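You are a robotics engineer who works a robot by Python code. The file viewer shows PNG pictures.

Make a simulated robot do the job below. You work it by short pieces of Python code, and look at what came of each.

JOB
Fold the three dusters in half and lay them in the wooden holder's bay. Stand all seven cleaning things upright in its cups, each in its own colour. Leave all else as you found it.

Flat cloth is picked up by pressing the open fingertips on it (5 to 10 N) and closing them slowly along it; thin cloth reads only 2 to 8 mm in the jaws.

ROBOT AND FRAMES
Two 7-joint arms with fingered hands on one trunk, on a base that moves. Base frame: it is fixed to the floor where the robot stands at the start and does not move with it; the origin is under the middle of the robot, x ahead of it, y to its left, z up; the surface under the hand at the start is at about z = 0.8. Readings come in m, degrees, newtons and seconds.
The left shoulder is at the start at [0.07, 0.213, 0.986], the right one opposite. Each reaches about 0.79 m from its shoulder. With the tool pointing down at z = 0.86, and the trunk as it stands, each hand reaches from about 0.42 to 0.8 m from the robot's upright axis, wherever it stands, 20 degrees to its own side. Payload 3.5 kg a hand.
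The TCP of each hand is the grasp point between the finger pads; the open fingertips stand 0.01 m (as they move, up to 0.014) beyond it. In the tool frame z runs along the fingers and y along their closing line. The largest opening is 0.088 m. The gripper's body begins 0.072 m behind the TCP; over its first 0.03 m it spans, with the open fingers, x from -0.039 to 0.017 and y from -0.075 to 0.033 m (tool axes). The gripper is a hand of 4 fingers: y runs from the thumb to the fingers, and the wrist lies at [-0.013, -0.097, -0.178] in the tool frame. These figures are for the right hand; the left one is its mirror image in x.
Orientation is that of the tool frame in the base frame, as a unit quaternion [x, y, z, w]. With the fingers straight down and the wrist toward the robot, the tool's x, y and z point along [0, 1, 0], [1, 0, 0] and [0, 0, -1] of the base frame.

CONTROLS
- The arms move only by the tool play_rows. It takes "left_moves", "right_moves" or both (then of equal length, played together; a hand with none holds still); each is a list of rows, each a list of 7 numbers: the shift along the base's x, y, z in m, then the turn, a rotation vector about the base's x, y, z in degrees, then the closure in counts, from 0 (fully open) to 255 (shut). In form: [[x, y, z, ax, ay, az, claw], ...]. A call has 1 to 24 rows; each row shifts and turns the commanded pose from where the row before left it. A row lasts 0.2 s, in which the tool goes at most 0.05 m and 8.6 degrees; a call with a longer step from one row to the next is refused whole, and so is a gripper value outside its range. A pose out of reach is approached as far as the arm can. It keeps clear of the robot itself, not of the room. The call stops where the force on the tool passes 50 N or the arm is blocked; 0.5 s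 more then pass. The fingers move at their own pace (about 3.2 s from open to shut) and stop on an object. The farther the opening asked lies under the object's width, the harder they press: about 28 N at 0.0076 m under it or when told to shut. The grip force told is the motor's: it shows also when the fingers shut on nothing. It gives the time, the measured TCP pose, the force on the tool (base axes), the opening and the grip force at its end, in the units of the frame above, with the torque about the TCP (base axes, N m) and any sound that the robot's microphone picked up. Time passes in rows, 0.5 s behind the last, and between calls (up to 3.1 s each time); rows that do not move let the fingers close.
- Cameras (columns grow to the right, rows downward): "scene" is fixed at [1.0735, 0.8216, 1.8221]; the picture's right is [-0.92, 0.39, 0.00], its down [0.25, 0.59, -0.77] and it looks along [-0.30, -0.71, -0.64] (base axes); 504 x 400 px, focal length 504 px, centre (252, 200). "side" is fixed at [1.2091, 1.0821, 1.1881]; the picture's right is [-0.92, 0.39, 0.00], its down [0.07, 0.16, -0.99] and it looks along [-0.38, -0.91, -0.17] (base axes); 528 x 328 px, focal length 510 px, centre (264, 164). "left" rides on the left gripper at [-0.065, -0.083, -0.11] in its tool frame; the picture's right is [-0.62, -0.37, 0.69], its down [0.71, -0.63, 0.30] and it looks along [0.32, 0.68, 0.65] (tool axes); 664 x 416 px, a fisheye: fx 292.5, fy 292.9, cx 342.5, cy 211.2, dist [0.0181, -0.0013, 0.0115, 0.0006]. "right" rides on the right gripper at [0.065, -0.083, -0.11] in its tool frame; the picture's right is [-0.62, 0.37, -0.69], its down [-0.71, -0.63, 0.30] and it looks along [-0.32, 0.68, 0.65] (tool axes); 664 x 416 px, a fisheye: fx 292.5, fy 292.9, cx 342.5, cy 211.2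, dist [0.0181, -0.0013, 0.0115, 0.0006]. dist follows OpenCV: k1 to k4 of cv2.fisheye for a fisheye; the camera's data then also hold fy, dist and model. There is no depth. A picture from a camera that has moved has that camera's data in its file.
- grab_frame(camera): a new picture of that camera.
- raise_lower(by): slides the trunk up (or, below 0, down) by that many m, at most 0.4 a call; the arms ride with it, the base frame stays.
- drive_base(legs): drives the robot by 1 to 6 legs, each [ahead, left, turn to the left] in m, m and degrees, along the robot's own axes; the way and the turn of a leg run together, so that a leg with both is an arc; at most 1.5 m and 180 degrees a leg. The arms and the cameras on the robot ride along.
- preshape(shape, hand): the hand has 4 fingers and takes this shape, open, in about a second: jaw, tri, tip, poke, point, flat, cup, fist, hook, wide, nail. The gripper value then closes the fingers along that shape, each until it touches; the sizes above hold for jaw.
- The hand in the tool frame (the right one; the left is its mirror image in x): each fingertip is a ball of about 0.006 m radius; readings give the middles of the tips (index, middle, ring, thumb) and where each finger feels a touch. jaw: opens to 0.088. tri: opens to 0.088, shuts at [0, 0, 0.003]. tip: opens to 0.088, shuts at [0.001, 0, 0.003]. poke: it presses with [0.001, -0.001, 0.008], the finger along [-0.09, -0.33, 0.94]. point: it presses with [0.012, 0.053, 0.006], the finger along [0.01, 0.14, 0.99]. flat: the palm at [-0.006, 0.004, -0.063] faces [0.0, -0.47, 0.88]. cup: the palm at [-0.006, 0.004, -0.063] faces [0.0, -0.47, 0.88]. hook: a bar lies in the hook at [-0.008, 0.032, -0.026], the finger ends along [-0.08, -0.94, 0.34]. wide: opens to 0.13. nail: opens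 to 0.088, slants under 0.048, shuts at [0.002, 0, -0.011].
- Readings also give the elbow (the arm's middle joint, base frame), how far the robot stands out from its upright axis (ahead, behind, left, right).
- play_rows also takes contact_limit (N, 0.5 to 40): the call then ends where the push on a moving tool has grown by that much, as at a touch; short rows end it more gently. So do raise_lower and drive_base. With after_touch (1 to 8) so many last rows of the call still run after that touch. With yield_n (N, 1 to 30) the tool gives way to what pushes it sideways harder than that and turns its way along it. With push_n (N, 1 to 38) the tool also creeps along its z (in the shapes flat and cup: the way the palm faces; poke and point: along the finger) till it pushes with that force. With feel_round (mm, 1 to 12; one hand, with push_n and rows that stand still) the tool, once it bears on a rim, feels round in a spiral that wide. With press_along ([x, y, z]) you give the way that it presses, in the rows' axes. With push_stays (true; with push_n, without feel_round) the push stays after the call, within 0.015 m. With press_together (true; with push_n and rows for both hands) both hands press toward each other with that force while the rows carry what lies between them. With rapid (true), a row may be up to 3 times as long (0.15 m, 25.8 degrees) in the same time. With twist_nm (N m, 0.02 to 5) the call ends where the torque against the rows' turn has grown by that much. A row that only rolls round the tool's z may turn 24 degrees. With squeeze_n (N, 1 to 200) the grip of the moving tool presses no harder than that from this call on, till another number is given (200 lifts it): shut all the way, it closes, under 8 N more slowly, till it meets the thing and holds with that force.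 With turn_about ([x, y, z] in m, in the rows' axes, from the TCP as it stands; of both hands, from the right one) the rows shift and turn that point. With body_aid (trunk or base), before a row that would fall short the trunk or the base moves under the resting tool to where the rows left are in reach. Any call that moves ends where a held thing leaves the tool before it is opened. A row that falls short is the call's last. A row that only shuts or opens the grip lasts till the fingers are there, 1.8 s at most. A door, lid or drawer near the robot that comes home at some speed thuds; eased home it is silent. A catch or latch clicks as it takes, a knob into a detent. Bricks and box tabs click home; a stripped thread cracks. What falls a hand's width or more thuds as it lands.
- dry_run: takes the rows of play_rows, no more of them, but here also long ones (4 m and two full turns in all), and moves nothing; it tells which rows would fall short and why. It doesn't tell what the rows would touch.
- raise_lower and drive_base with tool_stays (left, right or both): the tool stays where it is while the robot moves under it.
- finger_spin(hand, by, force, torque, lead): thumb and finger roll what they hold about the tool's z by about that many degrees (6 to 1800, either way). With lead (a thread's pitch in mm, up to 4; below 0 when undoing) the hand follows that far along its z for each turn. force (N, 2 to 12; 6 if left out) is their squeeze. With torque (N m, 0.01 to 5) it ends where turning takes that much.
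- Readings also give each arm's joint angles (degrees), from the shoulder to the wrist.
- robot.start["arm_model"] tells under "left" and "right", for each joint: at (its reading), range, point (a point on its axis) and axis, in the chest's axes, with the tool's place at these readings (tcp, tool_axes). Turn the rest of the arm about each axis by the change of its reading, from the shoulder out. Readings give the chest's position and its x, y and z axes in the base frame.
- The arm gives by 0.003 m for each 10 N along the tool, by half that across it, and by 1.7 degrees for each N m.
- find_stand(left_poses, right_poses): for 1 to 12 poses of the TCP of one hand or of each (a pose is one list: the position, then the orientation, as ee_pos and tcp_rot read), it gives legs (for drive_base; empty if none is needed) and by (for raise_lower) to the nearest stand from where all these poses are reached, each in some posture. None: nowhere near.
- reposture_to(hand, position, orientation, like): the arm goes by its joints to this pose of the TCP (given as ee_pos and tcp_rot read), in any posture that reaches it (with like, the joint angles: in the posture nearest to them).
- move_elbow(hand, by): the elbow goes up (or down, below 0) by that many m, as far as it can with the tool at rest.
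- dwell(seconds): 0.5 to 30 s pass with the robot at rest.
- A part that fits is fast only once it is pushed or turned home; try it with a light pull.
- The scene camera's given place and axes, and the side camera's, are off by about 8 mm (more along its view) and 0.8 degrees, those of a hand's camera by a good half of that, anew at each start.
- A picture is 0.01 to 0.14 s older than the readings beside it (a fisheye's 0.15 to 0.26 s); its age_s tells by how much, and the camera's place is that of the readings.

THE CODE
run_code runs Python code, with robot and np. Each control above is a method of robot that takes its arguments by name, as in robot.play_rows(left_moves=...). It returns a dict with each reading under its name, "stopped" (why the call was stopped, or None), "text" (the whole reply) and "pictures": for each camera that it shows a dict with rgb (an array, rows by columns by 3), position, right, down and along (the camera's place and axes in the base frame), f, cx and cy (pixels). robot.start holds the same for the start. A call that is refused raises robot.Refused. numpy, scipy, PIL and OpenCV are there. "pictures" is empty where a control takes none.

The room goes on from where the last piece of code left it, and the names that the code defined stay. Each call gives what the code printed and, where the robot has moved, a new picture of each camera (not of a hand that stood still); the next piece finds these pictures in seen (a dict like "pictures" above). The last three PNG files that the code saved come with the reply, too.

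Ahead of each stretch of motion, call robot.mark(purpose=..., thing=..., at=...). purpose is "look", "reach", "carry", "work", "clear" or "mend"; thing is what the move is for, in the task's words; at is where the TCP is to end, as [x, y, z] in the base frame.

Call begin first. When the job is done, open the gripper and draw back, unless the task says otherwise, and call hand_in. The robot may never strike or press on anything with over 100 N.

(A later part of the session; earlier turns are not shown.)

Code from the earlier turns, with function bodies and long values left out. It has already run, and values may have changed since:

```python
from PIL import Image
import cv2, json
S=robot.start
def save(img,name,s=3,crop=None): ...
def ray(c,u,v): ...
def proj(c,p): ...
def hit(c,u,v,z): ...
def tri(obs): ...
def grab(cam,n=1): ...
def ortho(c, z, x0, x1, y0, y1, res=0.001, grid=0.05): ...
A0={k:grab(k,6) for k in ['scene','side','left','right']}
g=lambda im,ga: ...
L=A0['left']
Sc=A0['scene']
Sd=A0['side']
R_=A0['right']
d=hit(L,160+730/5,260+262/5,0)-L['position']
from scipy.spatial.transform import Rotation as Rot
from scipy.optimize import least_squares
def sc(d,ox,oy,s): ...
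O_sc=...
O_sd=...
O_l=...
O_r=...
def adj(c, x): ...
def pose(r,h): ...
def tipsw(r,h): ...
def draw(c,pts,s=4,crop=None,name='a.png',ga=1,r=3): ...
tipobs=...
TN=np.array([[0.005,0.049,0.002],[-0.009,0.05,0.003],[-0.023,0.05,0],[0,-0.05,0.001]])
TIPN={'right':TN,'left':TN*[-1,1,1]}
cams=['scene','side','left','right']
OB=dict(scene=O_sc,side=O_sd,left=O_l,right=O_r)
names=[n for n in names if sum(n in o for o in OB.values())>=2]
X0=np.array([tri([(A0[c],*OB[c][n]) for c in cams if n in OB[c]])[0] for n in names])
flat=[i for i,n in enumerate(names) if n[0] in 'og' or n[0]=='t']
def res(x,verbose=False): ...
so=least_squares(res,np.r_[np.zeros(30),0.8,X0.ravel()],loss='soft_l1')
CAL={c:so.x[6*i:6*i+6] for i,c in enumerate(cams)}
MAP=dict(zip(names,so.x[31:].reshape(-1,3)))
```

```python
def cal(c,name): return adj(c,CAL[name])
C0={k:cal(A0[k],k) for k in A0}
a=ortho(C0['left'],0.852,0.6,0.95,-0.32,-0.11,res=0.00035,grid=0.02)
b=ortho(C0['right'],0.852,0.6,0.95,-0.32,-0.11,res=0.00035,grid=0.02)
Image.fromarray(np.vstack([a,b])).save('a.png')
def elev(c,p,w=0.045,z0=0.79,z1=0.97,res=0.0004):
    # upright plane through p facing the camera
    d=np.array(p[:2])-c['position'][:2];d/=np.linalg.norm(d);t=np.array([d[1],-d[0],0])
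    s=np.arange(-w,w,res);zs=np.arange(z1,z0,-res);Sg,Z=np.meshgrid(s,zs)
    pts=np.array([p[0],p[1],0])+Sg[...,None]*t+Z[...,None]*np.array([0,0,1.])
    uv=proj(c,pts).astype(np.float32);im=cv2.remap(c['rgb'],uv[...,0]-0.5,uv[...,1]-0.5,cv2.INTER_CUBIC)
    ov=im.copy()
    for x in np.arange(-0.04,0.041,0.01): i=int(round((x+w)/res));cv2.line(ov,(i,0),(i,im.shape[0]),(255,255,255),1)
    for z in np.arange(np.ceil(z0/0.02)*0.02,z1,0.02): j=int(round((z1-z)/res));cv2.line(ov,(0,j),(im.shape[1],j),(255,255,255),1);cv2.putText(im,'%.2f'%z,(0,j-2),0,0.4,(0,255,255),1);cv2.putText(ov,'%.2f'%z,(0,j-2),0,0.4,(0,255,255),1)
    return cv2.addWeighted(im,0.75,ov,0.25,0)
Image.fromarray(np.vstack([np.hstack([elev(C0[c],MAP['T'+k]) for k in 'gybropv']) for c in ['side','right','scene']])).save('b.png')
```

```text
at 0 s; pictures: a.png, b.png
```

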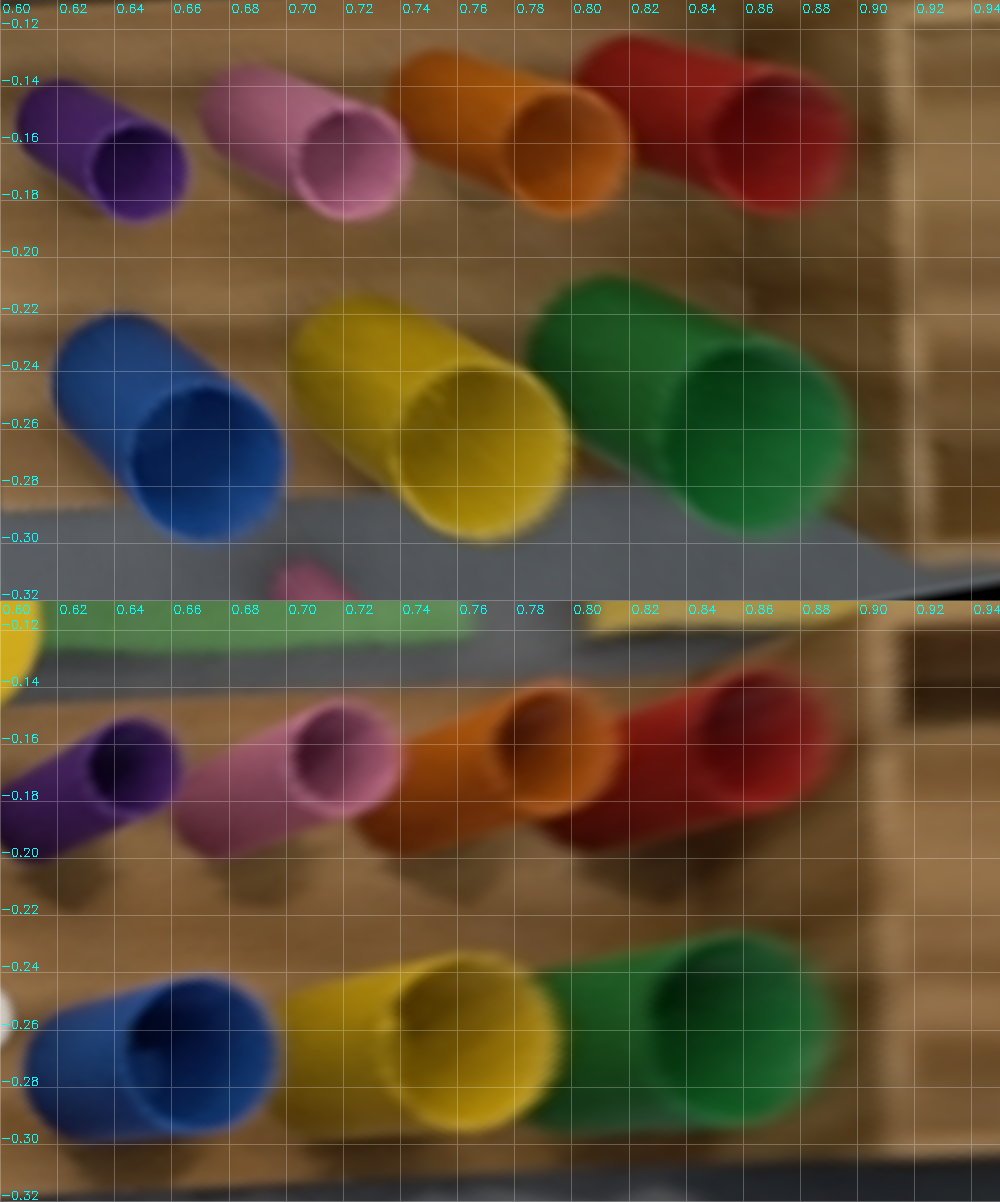

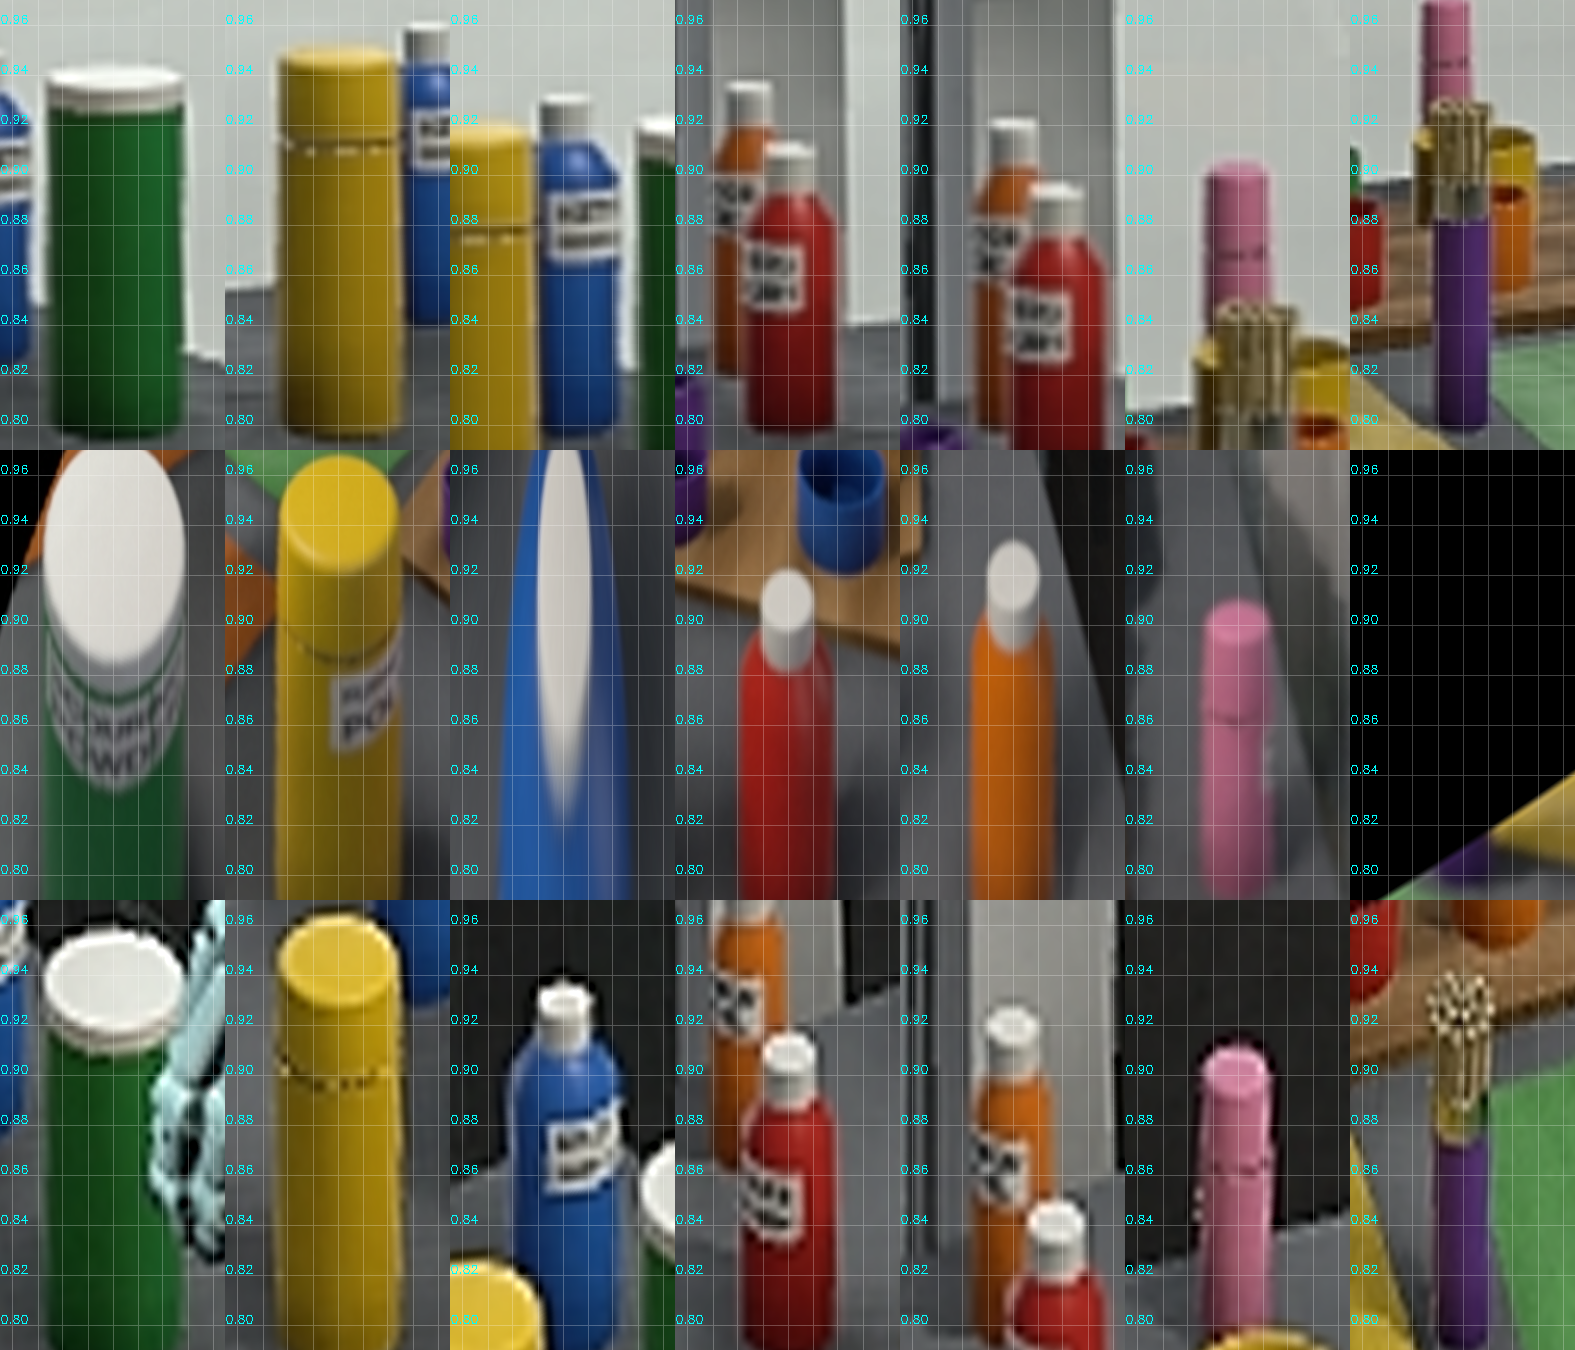

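```python
AM=S['arm_model']
def rv(a,t):
    K=np.array([[0,-a[2],a[1]],[a[2],0,-a[0]],[-a[1],a[0],0]]);return np.eye(3)+np.sin(t)*K+(1-np.cos(t))*K@K
ARM={}
for h in ('left','right'):
    m=AM[h];ax=np.array(m['axis']);ax/=np.linalg.norm(ax,axis=1)[:,None]
    T=np.array(m['tool_axes']).T;U,_,Vt=np.linalg.svd(T)
    ARM[h]=dict(at=np.array(m['at']),rg=np.array(m['range']),pt=np.array(m['point']),ax=ax,tcp=np.array(m['tcp']),T=U@Vt)
def fk(h,q):
    a=ARM[h];Rm=np.eye(3);t=np.zeros(3);pts=[];axs=[]
    for i in range(7):
        pts.append(Rm@a['pt'][i]+t);axs.append(Rm@a['ax'][i])
        Ri=rv(a['ax'][i],np.radians(q[i]-a['at'][i]));t=Rm@(a['pt'][i]-Ri@a['pt'][i])+t;Rm=Rm@Ri
    return Rm@a['tcp']+t,Rm@a['T'],np.array(pts),np.array(axs)
def ik(h,p,M,q0,it=60,center=0.15):
    a=ARM[h];q=np.array(q0,float);lo,hi=a['rg'].T
    for k in range(it):
        P,Rm,pts,axs=fk(h,q)
        e=np.r_[p-P,0.2*Rot.from_matrix(M@Rm.T).as_rotvec()]
        J=np.vstack([np.cross(axs,P-pts).T,0.2*axs.T])
        Ji=J.T@np.linalg.inv(J@J.T+1e-4*np.eye(6))
        gr=(np.exp(-(q-lo)/12)-np.exp(-(hi-q)/12))*center*(1 if k<it-8 else 0)
        dq=Ji@e+(np.eye(7)-Ji@J)@gr
        dq*=min(1,0.3/max(np.abs(dq).max(),1e-9))
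        q=np.clip(q+np.degrees(dq),lo,hi)
    P,Rm,pts,axs=fk(h,q)
    err=np.linalg.norm(np.r_[p-P,0.2*Rot.from_matrix(M@Rm.T).as_rotvec()])
    return q,err,np.minimum(q-lo,hi-q).min(),pts
def Rz(d): return Rot.from_euler('z',d,degrees=True).as_matrix()
DOWN=np.array([[0,1,0],[1,0,0],[0,0,-1.]]).T
def ori(yaw,pitch=0,roll=0):
    # yaw: way the fingers side faces; pitch>0 fingertips swing ahead; roll about the ahead axis
    return Rz(yaw)@Rot.from_euler('x',roll,degrees=True).as_matrix()@Rot.from_euler('y',-pitch,degrees=True).as_matrix()@DOWN
def quat(M): return Rot.from_matrix(M).as_quat()
def ikw(h,stand,p,M,q0=None):
    x,y,hd,zc=stand;B=Rz(hd)
    q,err,mg,pts=ik(h,B.T@(np.array(p)-[x,y,zc]),B.T@M,ARM[h]['at'] if q0 is None else q0)
    return q,err,mg,pts@B.T+[x,y,zc]
for zc in (0.986,1.1,1.2,1.27):
  for h,sg in (('left',1),('right',-1)):
    if h=='right':continue
    for d in (0.3,0.35,0.435,0.5,0.6,0.7,0.75):
        q,err,mg,pts=ikw(h,(0,0,0,zc),[d,sg*0.09,0.81],ori(0))
        print(zc,h,d,q.round(0),round(err,4),round(mg),pts[3].round(2))
```

```text
0.986 left 0.3 [150.   7.  68. 144.  62.   8.  56.] 0.1167 0 [0.23 0.22 1.24]
0.986 left 0.35 [145.   9.  58. 144.  59.  13.  41.] 0.0382 0 [0.25 0.24 1.22]
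0.986 left 0.435 [138.  16.  52. 131.  56.  14.  17.] 0.0 13 [0.28 0.27 1.19]
0.986 left 0.5 [132.  17.  50. 116.  53.  11.   3.] 0.0 28 [0.29 0.28 1.17]
0.986 left 0.6 [123.  13.  49.  88.  48.   3. -14.] 0.0 36 [0.32 0.26 1.13]
0.986 left 0.7 [110.  -0.  44.  47.  44. -15. -30.] 0.0 23 [0.35 0.19 1.07]
0.986 left 0.75 [ 94. -11.  -7.   9.   0. -49.  13.] 0.0032 7 [0.36 0.16 0.98]
1.1 left 0.3 [120. -21.  48. 144.  75.  37.  80.] 0.0535 0 [0.31 0.09 1.22]
1.1 left 0.35 [122.  -7.  44. 142.  63.  38.  52.] 0.0 2 [0.33 0.16 1.24]
1.1 left 0.435 [118.  10.  45. 126.  54.  33.  18.] 0.0 18 [0.34 0.24 1.22]
1.1 left 0.5 [114.  15.  47. 111.  49.  28.   1.] 0.0 33 [0.34 0.27 1.2 ]
1.1 left 0.6 [107.  13.  48.  85.  43.  15. -17.] 0.0 36 [0.35 0.26 1.17]
1.1 left 0.7 [ 96.  -1.  45.  42.  38.  -6. -31.] 0.0 22 [0.36 0.19 1.11]
1.1 left 0.75 [ 91. -13. -10.  24.  -0. -30.  16.] 0.0157 10 [0.36 0.15 1.08]
1.2 left 0.3 [ 93. -23.  32. 134.  84.  51.  80.] 0.0005 0 [0.33 0.08 1.19]
1.2 left 0.35 [ 98.  -7.  37. 127.  67.  52.  48.] 0.0 16 [0.36 0.16 1.22]
1.2 left 0.435 [ 97.  12.  44. 114.  50.  46.   7.] 0.0 30 [0.36 0.25 1.22]
1.2 left 0.5 [ 96.  14.  46. 101.  42.  38.  -9.] 0.0 37 [0.36 0.27 1.21]
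1.2 left 0.6 [ 92.  10.  47.  74.  35.  21. -24.] 0.0 33 [0.36 0.25 1.19]
1.2 left 0.7 [ 80. -11.  11.  22.  16. -19.  -6.] 0.0 12 [0.35 0.15 1.12]
1.2 left 0.75 [ 81. -13. -14.  25.  -0. -19.  20.] 0.0406 10 [0.35 0.15 1.13]
1.27 left 0.3 [ 79. -16.  29. 119.  79.  60.  64.] 0.0 5 [0.34 0.12 1.19]
1.27 left 0.35 [ 81.   5.  40. 114.  60.  62.  24.] 0.0 24 [0.36 0.22 1.2 ]
1.27 left 0.435 [ 85.  12.  42. 103.  38.  51.  -6.] 0.0 35 [0.36 0.26 1.22]
1.27 left 0.5 [ 85.  13.  44.  90.  32.  40. -17.] 0.0 36 [0.36 0.26 1.22]
1.27 left 0.6 [ 81.   7.  46.  61.  28.  21. -29.] 0.0 30 [0.36 0.23 1.2 ]
1.27 left 0.7 [ 65. -12. -21.   7.   0. -22.  24.] 0.0227 5 [0.32 0.16 1.12]
1.27 left 0.75 [ 64. -10. -20.   2.   0. -25.  21.] 0.0658 0 [0.32 0.17 1.12]
at 0 s; pictures: none, as the robot has not moved
```

```python
from scipy.spatial.transform import Slerp
ST=dict(S);CLAW={'left':0,'right':0};LOG=[]
def upd(r):
    ST.update({k:v for k,v in r.items() if k!='pictures'});LOG.append({k:v for k,v in r.items() if k!='pictures'});return r
def cur(h): return pose(ST,h)
def curve(p0,M0,vias,rad=0.04,n=400):
    # vias: list of (p,M or None); corners rounded; returns dense p, Rotation
    ps=[np.array(p0,float)];Ms=[M0]
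    for p,M in vias: ps.append(np.array(p,float));Ms.append(Ms[-1] if M is None else M)
    ps=np.array(ps);Rs=Rot.from_matrix(Ms)
    seg=np.maximum(np.linalg.norm(np.diff(ps,axis=0),axis=1),np.array([(Rs[i+1]*Rs[i].inv()).magnitude() for i in range(len(ps)-1)])*0.33)+1e-6
    s=np.r_[0,np.cumsum(seg)];t=np.linspace(0,s[-1],n)
    P=np.stack([np.interp(t,s,ps[:,i]) for i in range(3)],1)
    for i in range(1,len(ps)-1):
        r=min(rad,seg[i-1]/2,seg[i]/2);m=np.abs(t-s[i])<r;u=((t[m]-s[i]+r)/(2*r))[:,None]
        a=ps[i]+(ps[i-1]-ps[i])*r/seg[i-1];b=ps[i]+(ps[i+1]-ps[i])*r/seg[i]
        P[m]=(1-u)**2*a+2*u*(1-u)*ps[i]+u**2*b
    return t,P,Slerp(s,Rs)
def ease(N,k=2.0):
    v=np.minimum(1,np.minimum((np.arange(N)+0.7)/k,(N-np.arange(N)-0.3)/k)) if k else np.ones(N)
    return np.r_[0,np.cumsum(v)]/v.sum()
def torows(Ps,Rs,claws):
    rows=[]
    for i in range(1,len(Ps)):
        rows.append([float(x) for x in np.r_[Ps[i]-Ps[i-1],np.degrees((Rs[i]*Rs[i-1].inv()).as_rotvec())]]+[float(claws[i-1])])
    return rows
def plan(step=0.042,rad=0.04,claw=None,N=None,k=2.0,start=None,**hv):
    cv={h:curve(*(start[h] if start else cur(h)),v,rad) for h,v in hv.items()}
    Lm=max(c[0][-1] for c in cv.values())
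    if N is None:
        N=1
        while np.diff(ease(N,k)).max()*Lm>step: N+=1
    out={}
    for h,(t,P,sl) in cv.items():
        u=np.clip(ease(N,k)*t[-1],0,t[-1]);Ps=np.stack([np.interp(u,t,P[:,i]) for i in range(3)],1)
        c=CLAW[h] if claw is None else claw
        cl=[c]*N if np.isscalar(c) else c
        out[h+'_moves']=torows(Ps,sl(u),cl)
    return out
def brief(r,hs=('left','right')):
    print('t',r['time_s'],'stopped',r['stopped'],'base',r['robot x, y, heading'],'chest z',r['chest position'][2])
    for h in hs:
        print(h,r[h+'_ee_pos'],'F',r[h+'_ft_force'],'T',r[h+'_wrist_torque'],'w',r[h+'_gripper_width'],'gf',r[h+'_gripper_force'],'q',r[h+'_joint angles'])
    known=set(S.keys())
    for k,v in r.items():
        if k not in known: print(' ',k,':',v)
    for l in r['text'].split('\n'):
        if l.split(':')[0] not in r: print('  >',l)
def play(pl,quiet=False,**kw):
    hs=[k[:-6] for k in pl];n=len(next(iter(pl.values())))
    for i in range(0,n,24):
        r=upd(robot.play_rows(**{k:v[i:i+24] for k,v in pl.items()},**kw))
        if r['stopped']: break
    for h in hs: CLAW[h]=pl[h+'_moves'][-1][6]
    if not quiet: brief(r,hs)
    return r
def dry(pl):
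    r=robot.dry_run(**pl);print(r['text'] if isinstance(r,dict) else r);return r
def cnt(w): return 255*(1-w/0.088)
oc=np.mean([MAP[k] for k in ('oFm','oFp','oNm','oNp')],0)
ex=(MAP['oFp']-MAP['oFm']+MAP['oNp']-MAP['oNm'])/2;ey=(MAP['oNm']-MAP['oFm']+MAP['oNp']-MAP['oFp'])/2
oy=np.degrees(np.arctan2(ex[1],ex[0]));oy2=np.degrees(np.arctan2(ey[1],ey[0]))-90
print(oc,oy,oy2,np.linalg.norm(ex),np.linalg.norm(ey))
oy=(oy+oy2)/2;lat=Rz(oy)@[0,1,0]
for half in (0.09,0.08,0.07,0.06):
    pl_=oc+lat*half;pr_=oc-lat*half
    pl=plan(left=[([pl_[0],pl_[1]+0.01,1.0],ori(oy)),([pl_[0],pl_[1],0.812],None)],right=[([pr_[0],pr_[1],1.03],ori(oy)),([pr_[0],pr_[1],0.812],None)],claw=cnt(0.06),rad=0.07)
    print(half,len(pl['left_moves']));dry(pl)
```

```text
[0.4323 0.0136 0.8034] 3.719537905939224 3.2795276320572952 0.23732904867059684 0.2382156290222199
0.09 15
right hand would fall short: row 4, 5, 6, 7, 8, 9, 10, 11 (row 4: the arm would meet the robot's body; short by 0.037 m and 0.0 degrees; another posture of the arm reaches the last pose; with body_aid the robot looks for a place from which the rows are in reach)
left fingertips at the last pose, as now bent (base frame): [[0.475, 0.102, 0.811], [0.475, 0.117, 0.81], [0.474, 0.131, 0.813], [0.376, 0.102, 0.812]]
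right fingertips at the last pose, as now bent (base frame): [[0.485, -0.068, 0.811], [0.487, -0.082, 0.81], [0.488, -0.095, 0.813], [0.387, -0.079, 0.812]]
0.08 15
right hand would fall short: row 4, 5, 6, 7, 8, 9, 10, 11 (row 4: the arm would meet the robot's body; short by 0.039 m and 0.0 degrees; another posture of the arm reaches the last pose; with body_aid the robot looks for a place from which the rows are in reach)
left fingertips at the last pose, as now bent (base frame): [[0.475, 0.092, 0.811], [0.476, 0.106, 0.81], [0.475, 0.12, 0.813], [0.376, 0.091, 0.812]]
right fingertips at the last pose, as now bent (base frame): [[0.485, -0.057, 0.811], [0.487, -0.071, 0.81], [0.487, -0.085, 0.813], [0.386, -0.068, 0.812]]
0.07 15
right hand would fall short: row 3, 4, 5, 6, 7, 8, 9, 10 (row 3: the arm would meet the robot's body; short by 0.01 m and 0.0 degrees; another posture of the arm reaches the last pose; with body_aid the robot looks for a place from which the rows are in reach)
left fingertips at the last pose, as now bent (base frame): [[0.476, 0.082, 0.811], [0.476, 0.096, 0.81], [0.475, 0.11, 0.813], [0.377, 0.081, 0.812]]
right fingertips at the last pose, as now bent (base frame): [[0.484, -0.048, 0.811], [0.486, -0.062, 0.81], [0.487, -0.075, 0.813], [0.386, -0.059, 0.812]]
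0.06 15
right hand would fall short: row 3, 4, 5, 6, 7, 8, 9, 10 (row 3: the arm would meet the robot's body; short by 0.011 m and 0.0 degrees; another posture of the arm reaches the last pose; with body_aid the robot looks for a place from which the rows are in reach)
left fingertips at the last pose, as now bent (base frame): [[0.477, 0.072, 0.811], [0.477, 0.086, 0.81], [0.476, 0.1, 0.813], [0.378, 0.071, 0.811]]
right fingertips at the last pose, as now bent (base frame): [[0.483, -0.037, 0.811], [0.485, -0.051, 0.81], [0.486, -0.065, 0.813], [0.385, -0.048, 0.812]]
at 0 s; pictures: scene, side
```

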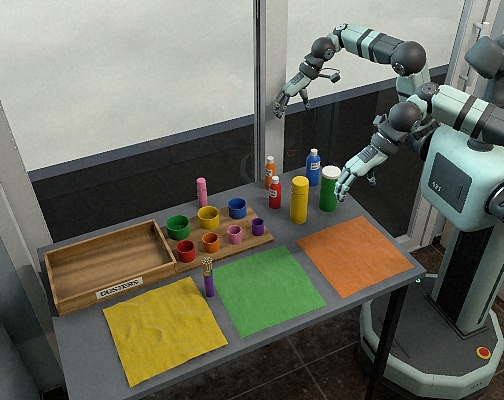

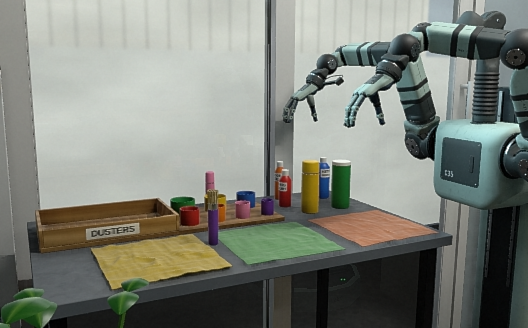

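```python
TY=2.8
bc=np.mean([MAP[k] for k in ('bFm','bFp','bNm','bNp')],0);print(bc)
gc=np.mean([MAP[k] for k in ('gFm','gFp','gNm','gNp')],0);yc=np.mean([MAP[k] for k in ('yFm','yFp','yNm','yNp')],0);print(gc,yc)
EX=Rz(TY)@[1,0,0];EY=Rz(TY)@[0,1,0];EZ=np.array([0,0,1.])
def pair(c,z,half,yaw,pitch=0):
    l=Rz(yaw)@[0,1,0];c=np.array([c[0],c[1],z]);return {'left':(c+l*half,ori(yaw,pitch)),'right':(c-l*half,ori(yaw,pitch))}
tests=dict(g=pair(gc,0.81,0.08,-90+TY),gup=pair(gc,1.05,0.08,-90+TY),y=pair(yc,0.81,0.08,-90+TY),yup=pair(yc,0.98,0.08,-90+TY),
  b0=pair(bc-EY*0.07,0.97,0.08,-90+TY,15),b1=pair(bc+EY*0.02,0.84,0.08,-90+TY,30))
for stand in [(0.74,0.44,-75,1.15),(0.74,0.44,-75,1.2),(0.74,0.44,-65,1.2),(0.76,0.40,-75,1.2),(0.76,0.40,-85,1.2),(0.72,0.40,-70,1.2),(0.72,0.40,-70,1.25)]:
    o=[]
    for k,t in tests.items():
        for h in t:
            q,err,mg,pts=ikw(h,stand,*t[h]);o.append('%s%s:%d%s'%(k,h[0],mg,'' if err<0.002 else '(!%.3f)'%err))
    print(stand,' '.join(o))
```

```text
[ 1.0669 -0.2001  0.8507]
[0.7112 0.0261 0.8035] [0.9904 0.039  0.8061]
(0.74, 0.44, -75, 1.15) gl:15 gr:6 gupl:23 gupr:0(!0.042) yl:26 yr:3 yupl:17 yupr:7 b0l:18 b0r:0(!0.081) b1l:56 b1r:5
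(0.74, 0.44, -75, 1.2) gl:17 gr:14 gupl:20 gupr:0(!0.049) yl:32 yr:4 yupl:18 yupr:5 b0l:9 b0r:0(!0.106) b1l:52 b1r:2
(0.74, 0.44, -65, 1.2) gl:14 gr:8 gupl:12 gupr:0(!0.104) yl:40 yr:9 yupl:26 yupr:11 b0l:17(!0.038) b0r:0(!0.012) b1l:35 b1r:7
(0.76, 0.4, -75, 1.2) gl:10 gr:7 gupl:16 gupr:0(!0.095) yl:23 yr:1 yupl:7 yupr:4 b0l:45 b0r:0(!0.114) b1l:57 b1r:7
(0.76, 0.4, -85, 1.2) gl:11 gr:13 gupl:12 gupr:0(!0.059) yl:17 yr:0(!0.010) yupl:0 yupr:0(!0.009) b0l:63 b0r:0(!0.258) b1l:54 b1r:0(!0.038)
(0.72, 0.4, -70, 1.2) gl:16 gr:7 gupl:19 gupr:0(!0.136) yl:29 yr:0 yupl:15 yupr:2 b0l:28 b0r:0(!0.121) b1l:52 b1r:5
(0.72, 0.4, -70, 1.25) gl:21 gr:17 gupl:16 gupr:0(!0.158) yl:37 yr:3 yupl:17 yupr:0 b0l:13 b0r:0(!0.098) b1l:46 b1r:2
at 0 s; pictures: none, as the robot has not moved
```

```python
Q0={'left':np.array([96,12,45,100,42,38,-5.]),'right':np.array([96,12,-45,100,-42,38,5.])}
def rep(stand,tests,verbose=False):
    o=[]
    for k,t in tests.items():
        for h in t:
            q,err,mg,pts=ikw(h,stand,*t[h],q0=Q0[h]);o.append('%s%s:%d%s'%(k,h[0],mg,'' if err<0.002 else '(!%.3f)'%err))
            if verbose: print(k,h,q.round(0),round(err,3),'elbow',pts[3].round(2))
    print(stand,' '.join(o))
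rep((0.74,0.44,-70,1.2),tests,True)
for stand in [(0.74,0.44,-60,1.2),(0.74,0.44,-50,1.2),(0.72,0.40,-60,1.2),(0.68,0.40,-50,1.2),(0.68,0.38,-55,1.15),(0.76,0.40,-65,1.15),(0.78,0.40,-70,1.15),(0.62,0.50,-80,1.15)]:
    rep(stand,tests)
```

```text
g left [82. -6. 66. 95. 62. 47. -9.] 0.0 elbow [1.01 0.16 1.15]
g right [106.  11.  11. 133.  35.  60.  31.] 0.0 elbow [0.62 0.02 1.25]
gup left [134.  -6.  70. 112.  59.   4.  13.] 0.0 elbow [0.98 0.23 1.4 ]
gup right [170.  -5.  -5. 144.   4.  15.  15.] 0.063 elbow [0.61 0.24 1.49]
y left [104.  32.  28. 108.   8.  31. -47.] 0.0 elbow [1.19 0.26 1.24]
y right [ 92. -16.  51.  90.  72.  28.  38.] 0.0 elbow [0.76 0.08 1.2 ]
yup left [129.  42.  42. 122.  37.  17. -37.] 0.0 elbow [1.2  0.33 1.33]
yup right [129. -14.  57. 108.  66.   2.  44.] 0.0 elbow [0.73 0.12 1.36]
b0 left [ 85.  -0.  23.   8.  -0. -28. -29.] 0.019 elbow [1.05 0.17 1.15]
b0 right [ 88. -23. -45.  19.  -0. -37.  61.] 0.087 elbow [0.75 0.07 1.17]
b1 left [ 84.  17.  26.  52. -21.  19. -46.] 0.0 elbow [1.13 0.21 1.14]
b1 right [ 71. -15.  66.  35.  31.  57. -36.] 0.0 elbow [0.75 0.09 1.1 ]
(0.74, 0.44, -70, 1.2) gl:16 gr:11 gupl:16 gupr:0(!0.063) yl:35 yr:7 yupl:22 yupr:8 b0l:5(!0.019) b0r:0(!0.087) b1l:39 b1r:8
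(0.74, 0.44, -60, 1.2) gl:13 gr:6 gupl:9 gupr:0(!0.140) yl:43 yr:11 yupl:31 yupr:14 b0l:1(!0.056) b0r:6 b1l:22 b1r:13
(0.74, 0.44, -50, 1.2) gl:7 gr:3 gupl:1 gupr:0(!0.174) yl:33 yr:15 yupl:38 yupr:15 b0l:0(!0.093) b0r:17 b1l:7(!0.028) b1r:17
(0.72, 0.4, -60, 1.2) gl:15 gr:2 gupl:14 gupr:0(!0.153) yl:37 yr:4 yupl:23 yupr:8 b0l:4(!0.026) b0r:6 b1l:32 b1r:12
(0.68, 0.4, -50, 1.2) gl:16 gr:0 gupl:14 gupr:0(!0.176) yl:40 yr:7 yupl:37 yupr:11 b0l:1(!0.077) b0r:11 b1l:17(!0.019) b1r:11
(0.68, 0.38, -55, 1.15) gl:15 gr:0(!0.075) gupl:22 gupr:0(!0.127) yl:36 yr:2 yupl:28 yupr:9 b0l:6(!0.035) b0r:6 b1l:34 b1r:8
(0.76, 0.4, -65, 1.15) gl:5 gr:0(!0.052) gupl:14 gupr:0(!0.099) yl:24 yr:4 yupl:15 yupr:13 b0l:23 b0r:9 b1l:40 b1r:12
(0.78, 0.4, -70, 1.15) gl:3 gr:0(!0.034) gupl:14 gupr:0(!0.084) yl:19 yr:3 yupl:9 yupr:13 b0l:34 b0r:6 b1l:44 b1r:13
(0.62, 0.5, -80, 1.15) gl:34 gr:23 gupl:28 gupr:19 yl:48 yr:0(!0.093) yupl:29 yupr:0(!0.148) b0l:17(!0.078) b0r:0(!0.353) b1l:0(!0.010) b1r:0(!0.332)
at 0 s; pictures: none, as the robot has not moved
```

```python
robot.mark(purpose='reach',thing='orange duster',at=[0.432,0.014,0.81])
r=upd(robot.raise_lower(by=0.17,tool_stays='both'));brief(r)
half=0.085
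pl_=oc+lat*half;pr_=oc-lat*half
pl=plan(left=[([pl_[0],pl_[1]+0.01,0.98],ori(oy)),([pl_[0],pl_[1],0.835],None)],right=[([pr_[0]+0.01,pr_[1],1.03],ori(oy)),([pr_[0],pr_[1],0.835],None)],claw=cnt(0.06),rad=0.07)
dry(pl)
```

```text
t 3.0 stopped None base [0.0029, 0.0016, 0.1] chest z 1.1532
left [0.4819, 0.0443, 1.0773] F [0.1, -0.1, -0.2] T [0.0, 0.0, 0.01] w 0.0876 gf 0.1 q [140.7, 14.2, 65.0, 111.8, 65.8, -4.1, 5.5]
right [0.4278, -0.3884, 1.0454] F [0.1, 0.0, 0.1] T [-0.01, 0.02, -0.01] w 0.0876 gf 0.1 q [141.7, -7.5, -68.0, 121.1, -65.8, -2.7, -21.4]
right hand would fall short: row 7 (row 7: the arm would meet the robot's body; short by 0.021 m and 0.0 degrees; another posture of the arm reaches the last pose; with body_aid the robot looks for a place from which the rows are in reach)
left fingertips at the last pose, as now bent (base frame): [[0.475, 0.098, 0.835], [0.475, 0.112, 0.834], [0.474, 0.126, 0.837], [0.376, 0.096, 0.836]]
right fingertips at the last pose, as now bent (base frame): [[0.485, -0.062, 0.835], [0.487, -0.076, 0.834], [0.488, -0.09, 0.837], [0.387, -0.073, 0.836]]
at 3 s; pictures: scene, side
```

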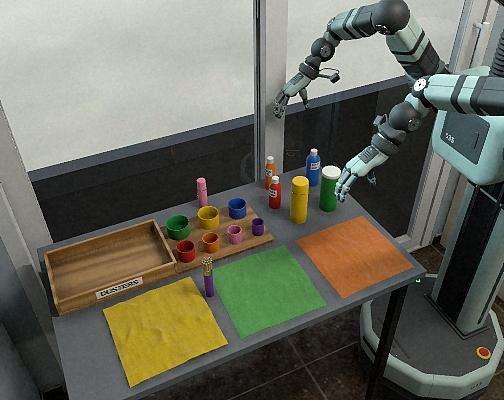

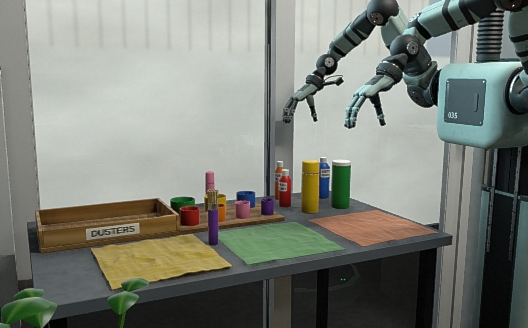

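```python
def dry(pl,full=False):
    r=robot.dry_run(**pl);t=r['text'] if isinstance(r,dict) else r
    print(t if full else ' | '.join(l for l in t.split('\n') if 'fingertips' not in l));return r
for lv,rv_ in [((0,0.01,0.98),(0.04,0,1.03)),((0,0.15,0.98),(0.01,0,1.03)),((0,0.01,0.98),(0.02,-0.01,0.99)),((0,0.01,0.98),(0.05,-0.0,0.99))]:
    pl=plan(left=[([pl_[0]+lv[0],pl_[1]+lv[1],lv[2]],ori(oy)),([pl_[0],pl_[1],0.835],None)],right=[([pr_[0]+rv_[0],pr_[1]+rv_[1],rv_[2]],ori(oy)),([pr_[0],pr_[1],0.835],None)],claw=cnt(0.06),rad=0.07)
    print(lv,rv_);dry(pl)
for hf in (0.05,0.03):
    a=oc+lat*hf;b=oc-lat*hf
    pl=plan(left=[([a[0],a[1],0.835],ori(oy))],right=[([b[0]+0.03,-0.15,0.9],ori(oy)),([b[0],b[1],0.835],None)])
    print(hf);dry(pl)
```

```text
(0, 0.01, 0.98) (0.04, 0, 1.03)
every row is in reach
(0, 0.15, 0.98) (0.01, 0, 1.03)
right hand would fall short: row 7 (row 7: the arm would meet the robot's body; short by 0.021 m and 0.0 degrees; another posture of the arm reaches the last pose; with body_aid the robot looks for a place from which the rows are in reach)
(0, 0.01, 0.98) (0.02, -0.01, 0.99)
right hand would fall short: row 10 (row 10: the arm would meet the robot's body; short by 0.012 m and 0.0 degrees; another posture of the arm reaches the last pose; with body_aid the robot looks for a place from which the rows are in reach)
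(0, 0.01, 0.98) (0.05, -0.0, 0.99)
every row is in reach
0.05
right hand would fall short: row 12 (row 12: the arm would meet the robot's body; short by 0.009 m and 0.0 degrees; another posture of the arm reaches the last pose; with body_aid the robot looks for a place from which the rows are in reach)
0.03
right hand would fall short: row 11, 12 (row 11: the arm would meet the robot's body; short by 0.034 m and 0.0 degrees; another posture of the arm reaches the last pose; with body_aid the robot looks for a place from which the rows are in reach)
at 3 s; pictures: scene, side
```

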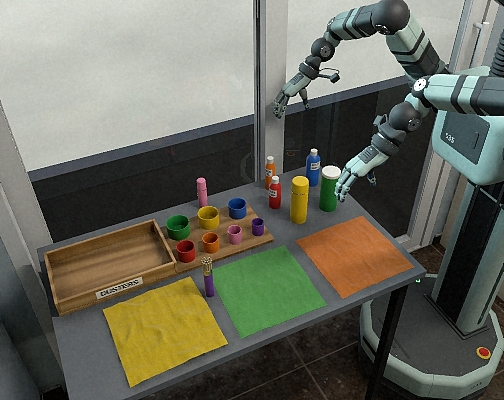

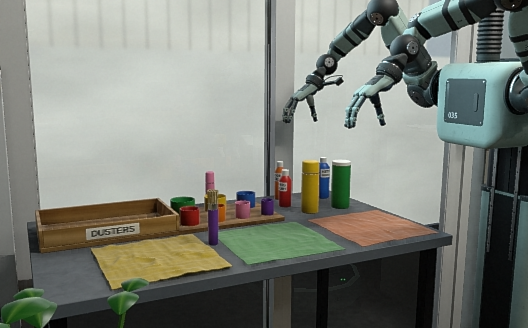

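```python
half=0.085
pl_=oc+lat*half;pr_=oc-lat*half
pl=plan(left=[([pl_[0]+0.02,pl_[1]+0.02,0.98],ori(oy-3)),([pl_[0],pl_[1],0.83],None)],right=[([pr_[0]+0.045,pr_[1],1.03],ori(oy+3)),([pr_[0],pr_[1],0.83],None)],claw=cnt(0.06),rad=0.07)
r=dry(pl)
if 'every row' in r['text']:
    r=play(pl)
    print(r['left_fingertips'],r['right_fingertips'])
```

```text
every row is in reach
t 7.6 stopped None base [0.0029, 0.0016, 0.1] chest z 1.1557
left [0.4262, 0.0995, 0.8321] F [-0.1, -0.2, -0.2] T [0.02, -0.02, 0.02] w 0.061 gf 0.1 q [109.4, 13.3, 46.3, 125.9, 57.9, 40.8, 18.0]
right [0.4368, -0.0703, 0.8319] F [-0.1, 0.0, 0.3] T [-0.01, 0.03, -0.01] w 0.0606 gf 0.0 q [123.7, -10.0, 25.5, 123.5, 27.4, 34.7, 19.3]
  left joints allow a turn about the tool's z of : [200.0, -30.0]
  right joints allow a turn about the tool's z of : [40.0, -190.0]
[[-0.0048, 0.0355, 0.0039], [0.0092, 0.0367, 0.0026], [0.0241, 0.0361, -0.0001], [0.0001, -0.0375, 0.0023]] [[0.0046, 0.0357, 0.0044], [-0.0091, 0.0364, 0.0026], [-0.0231, 0.0358, -0.0003], [0.0004, -0.0366, 0.0032]]
at 8 s; pictures: scene, right, left, side
```

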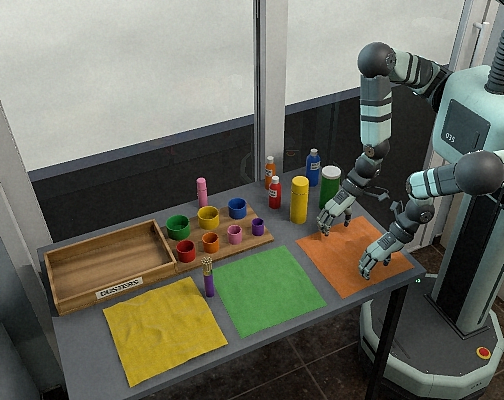

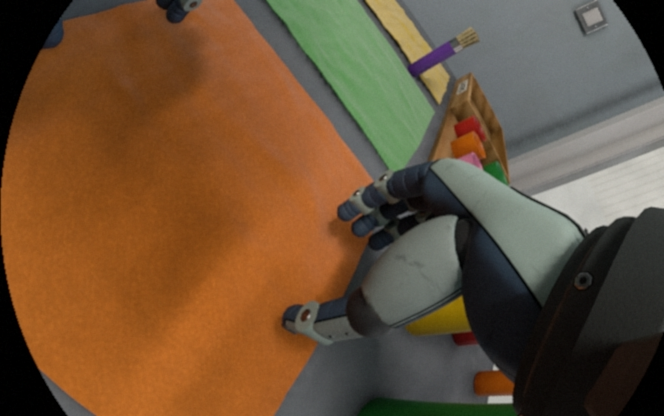

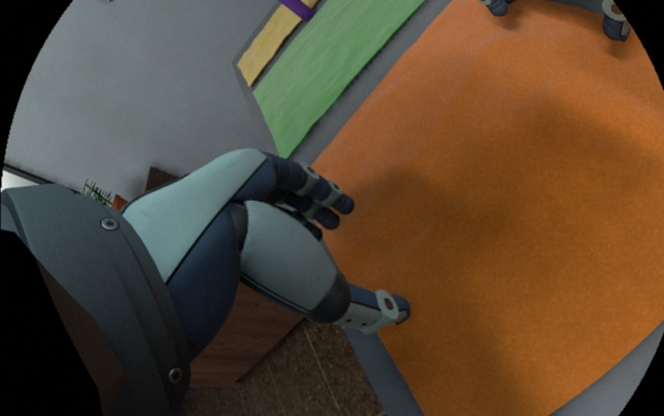

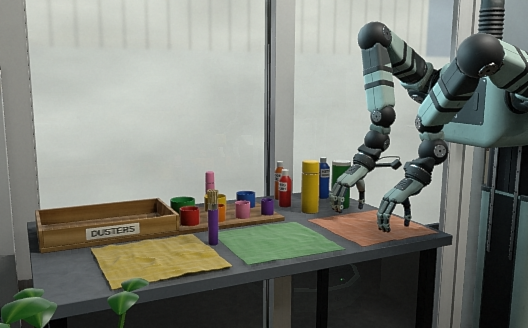

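```python
def omark(im,pts,x0,y1,res,col=(255,0,255),r=3):
    im=im.copy()
    for p in pts: cv2.circle(im,(int(round((p[0]-x0)/res)),int(round((y1-p[1])/res))),r,col,-1)
    return im
V=[]  # kept views
def snap(cs=('left','right'),n=2):
    o={k:grab(k,n) for k in cs};V.append((dict(ST),o));return {k:cal(o[k],k) for k in cs}
c=snap()
ims=[omark(ortho(c[h],0.8034,0.27,0.62,-0.16,0.2,res=0.0005,grid=0.05),[MAP[k] for k in ('oFm','oFp','oNm','oNp')]+list(tipsw(ST,h)),0.27,0.2,0.0005) for h in ('left','right')]
Image.fromarray(np.hstack(ims)).save('a.png')
```

```text
at 8 s; pictures: a.png
```

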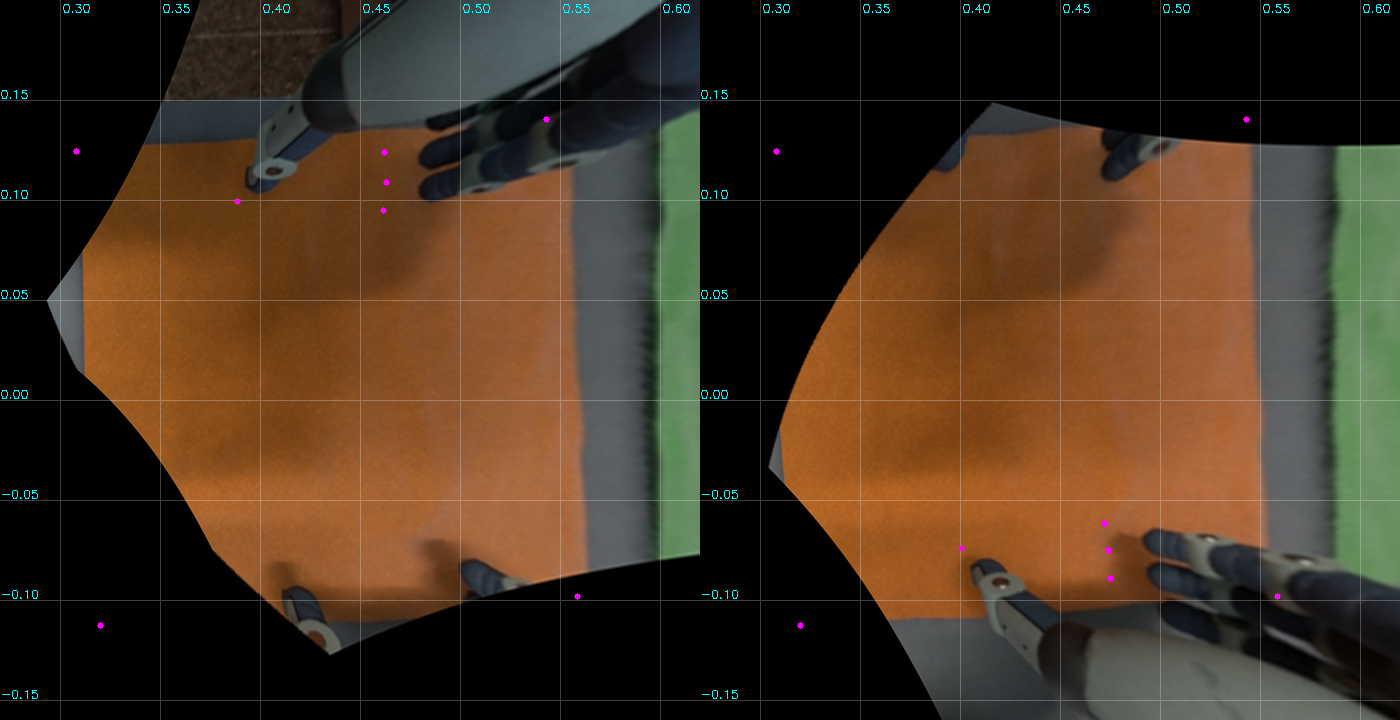

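```python
c0=CLAW['left']
robot.mark(purpose='reach',thing='orange duster',at=[0.432,0.014,0.812])
Z=lambda c,n=1:[[0,0,0,0,0,0,float(c)] for _ in range(n)]
pl={'left_moves':[[0.0005,-0.001,-0.005,0,0,0,c0],[0,0,-0.003,0,0,0,c0]]+Z(c0,7),'right_moves':[[-0.003,0,-0.006,0,0,0,c0],[-0.002,0,-0.004,0,0,0,c0]]+Z(c0,7)}
r=play(pl,push_n=7)
print(r['left_fingertips'],r['right_fingertips'])
```

```text
t 9.9 stopped None base [0.0029, 0.0016, 0.1] chest z 1.156
left [0.4274, 0.0978, 0.8134] F [0.0, 0.1, 9.2] T [0.08, -0.31, -0.01] w 0.0606 gf 0.0 q [106.1, 12.0, 44.6, 123.2, 56.3, 43.8, 17.0]
right [0.4321, -0.0705, 0.8101] F [-0.5, 0.7, 6.4] T [-0.03, -0.11, -0.03] w 0.0602 gf 0.1 q [119.2, -11.7, 24.3, 121.7, 28.3, 37.5, 20.5]
  left_mean force : [0.17, -0.02, 5.31]
  right_mean force : [0.04, 0.34, 4.04]
  left joints allow a turn about the tool's z of : [200.0, -30.0]
  right joints allow a turn about the tool's z of : [40.0, -190.0]
[[-0.0048, 0.0355, 0.0039], [0.0092, 0.0367, 0.0026], [0.0241, 0.0361, -0.0001], [0.0001, -0.0375, 0.0023]] [[0.0046, 0.0357, 0.0044], [-0.0091, 0.0364, 0.0026], [-0.0231, 0.0358, -0.0003], [0.0002, -0.0367, 0.0017]]
at 10 s; pictures: scene, right, left, side
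```

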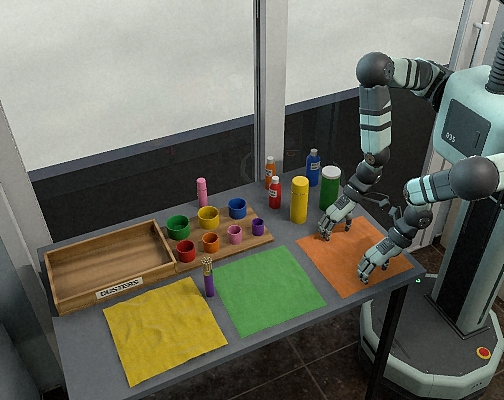

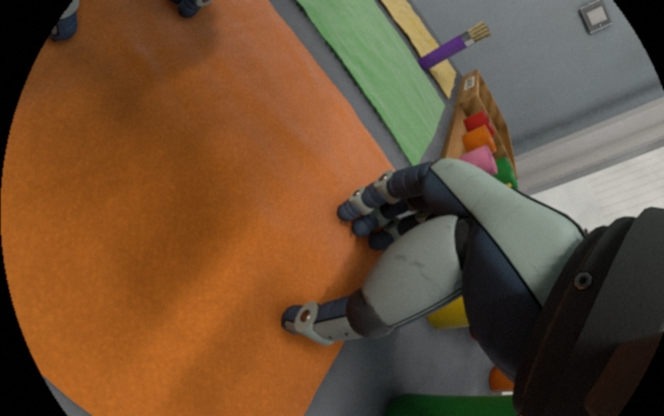

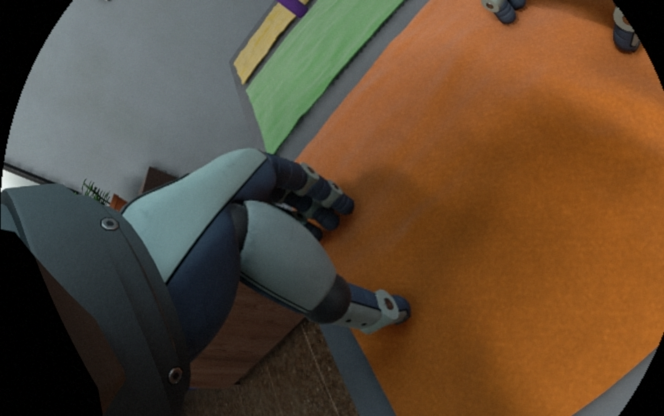

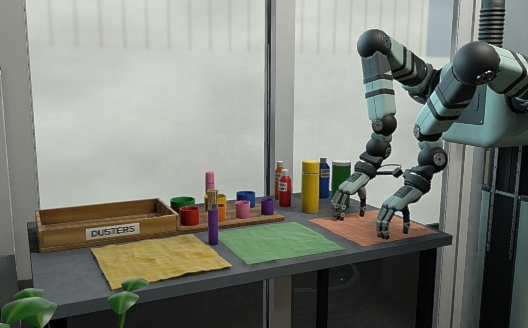

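```python
for h in ('left','right'): print(h,cur(h)[1][:,2],tipsw(ST,h)[:,2])
robot.mark(purpose='work',thing='pinch the orange duster along its middle',at=[0.43,0.014,0.812])
pl={'left_moves':[[0,0,0,0,-1.0,0,c0],[0,0,0,0,-0.8,0,c0]]+Z(c0,4),'right_moves':[[0,0,0,0,-0.4,0,c0],[0,0,0,0,-0.3,0,c0]]+Z(c0,4)}
r=play(pl,push_n=7)
print(r['left_fingertips'],r['right_fingertips'])
for h in ('left','right'): print(h,cur(h)[1][:,2],tipsw(ST,h)[:,2])
```

```text
left [ 0.0085 -0.0056 -0.9999] [0.8098 0.8111 0.8137 0.8108]
right [ 0.0075 -0.0067 -1.    ] [0.8059 0.8078 0.8108 0.8082]
t 11.6 stopped None base [0.0029, 0.0016, 0.1] chest z 1.156
left [0.4267, 0.0978, 0.8134] F [0.8, -0.8, 5.1] T [0.0, 0.13, 0.0] w 0.0604 gf 0.1 q [105.8, 11.2, 44.3, 123.8, 57.4, 45.5, 19.1]
right [0.4299, -0.0704, 0.8103] F [-3.6, -0.3, 8.4] T [-0.01, 0.31, 0.01] w 0.0542 gf 7.1 q [119.2, -11.9, 24.5, 122.0, 28.6, 37.6, 20.9]
  left_mean force : [0.55, -0.98, 6.36]
  right_mean force : [-0.71, 0.48, 7.6]
  left joints allow a turn about the tool's z of : [0.0, -30.0]
  right joints allow a turn about the tool's z of : [40.0, -190.0]
[[-0.0048, 0.0355, 0.0039], [0.009, 0.0363, 0.004], [0.0241, 0.0361, -0.0001], [0.0002, -0.036, 0.0031]] [[0.0043, 0.0301, 0.0041], [-0.0096, 0.032, 0.0035], [-0.0226, 0.0319, 0.001], [-0.0006, -0.0339, 0.0034]]
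left [ 0.0297 -0.0069 -0.9995] [0.8106 0.8104 0.8144 0.8092]
right [ 0.006  -0.0053 -1.    ] [0.8063 0.807  0.8096 0.8067]
at 12 s; pictures: scene, right, side
```

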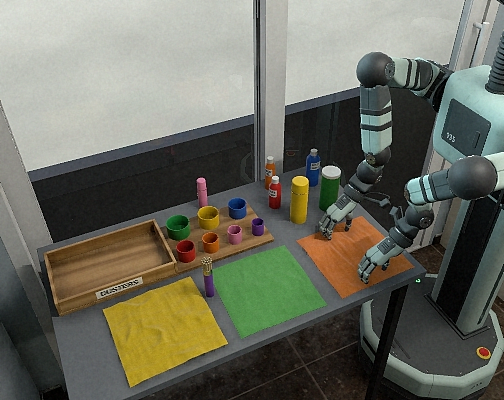

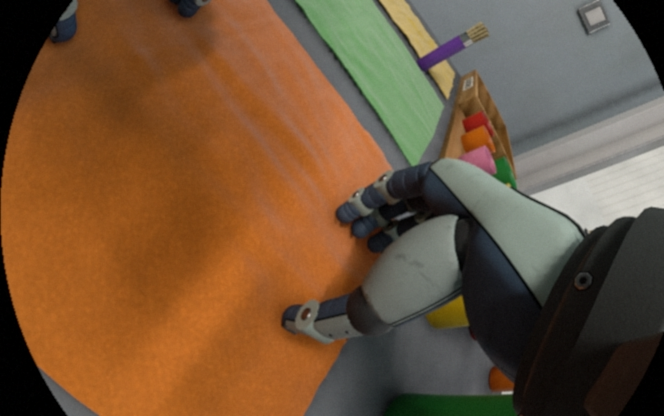

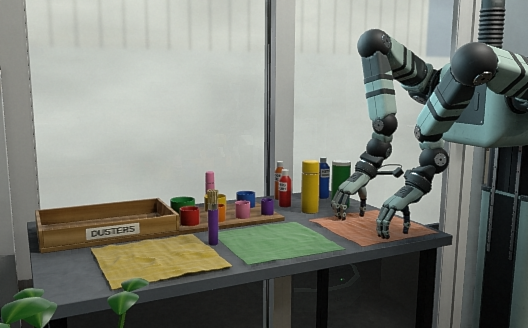

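```python
cs=np.linspace(c0,175,9)[1:]
pl={'left_moves':[[0,0,0,0,0.3 if i==0 else 0,0,float(c)] for i,c in enumerate(cs)],'right_moves':[[0,0,0,0,0.35 if i==0 else 0,0,float(c)] for i,c in enumerate(cs)]}
r=play(pl,push_n=7)
print(r['left_fingertips'],r['right_fingertips'])
c=snap(('left','right','scene'))
save(c['scene']['rgb'],'a.png',6,(270,180,440,310))
```

```text
t 15.0 stopped stopped in row 5 (left hand): the held thing left the tool; the commanded pose is now the measured one base [0.0029, 0.0016, 0.1] chest z 1.1556
left [0.4296, 0.0984, 0.8137] F [2.2, -0.1, 4.8] T [0.01, 0.04, 0.01] w 0.0364 gf 0.0 q [105.9, 11.2, 44.3, 123.8, 57.6, 45.7, 19.3]
right [0.4315, -0.0708, 0.8099] F [0.1, 0.1, 0.2] T [-0.02, 0.04, -0.01] w 0.0276 gf 8.0 q [119.4, -11.8, 24.5, 122.2, 28.6, 37.9, 21.0]
  left_mean force : [2.53, -0.23, 4.89]
  right_mean force : [-2.12, 0.12, 7.06]
  left joints allow a turn about the tool's z of : [0.0, -30.0]
  right joints allow a turn about the tool's z of : [40.0, -190.0]
  stopped in row 5 (left hand) : the held thing left the tool; the commanded pose is now the measured one
[[-0.006, 0.0275, 0.0028], [0.0094, 0.0235, 0.0046], [0.0234, 0.0254, 0.0003], [-0.0002, -0.0234, 0.002]] [[0.0046, 0.0147, 0.0018], [-0.0092, 0.0197, 0.0016], [-0.0227, 0.0169, 0.0001], [0.0011, -0.0128, 0.0005]]
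at 16 s; pictures: scene, right, left, side, a.png
```

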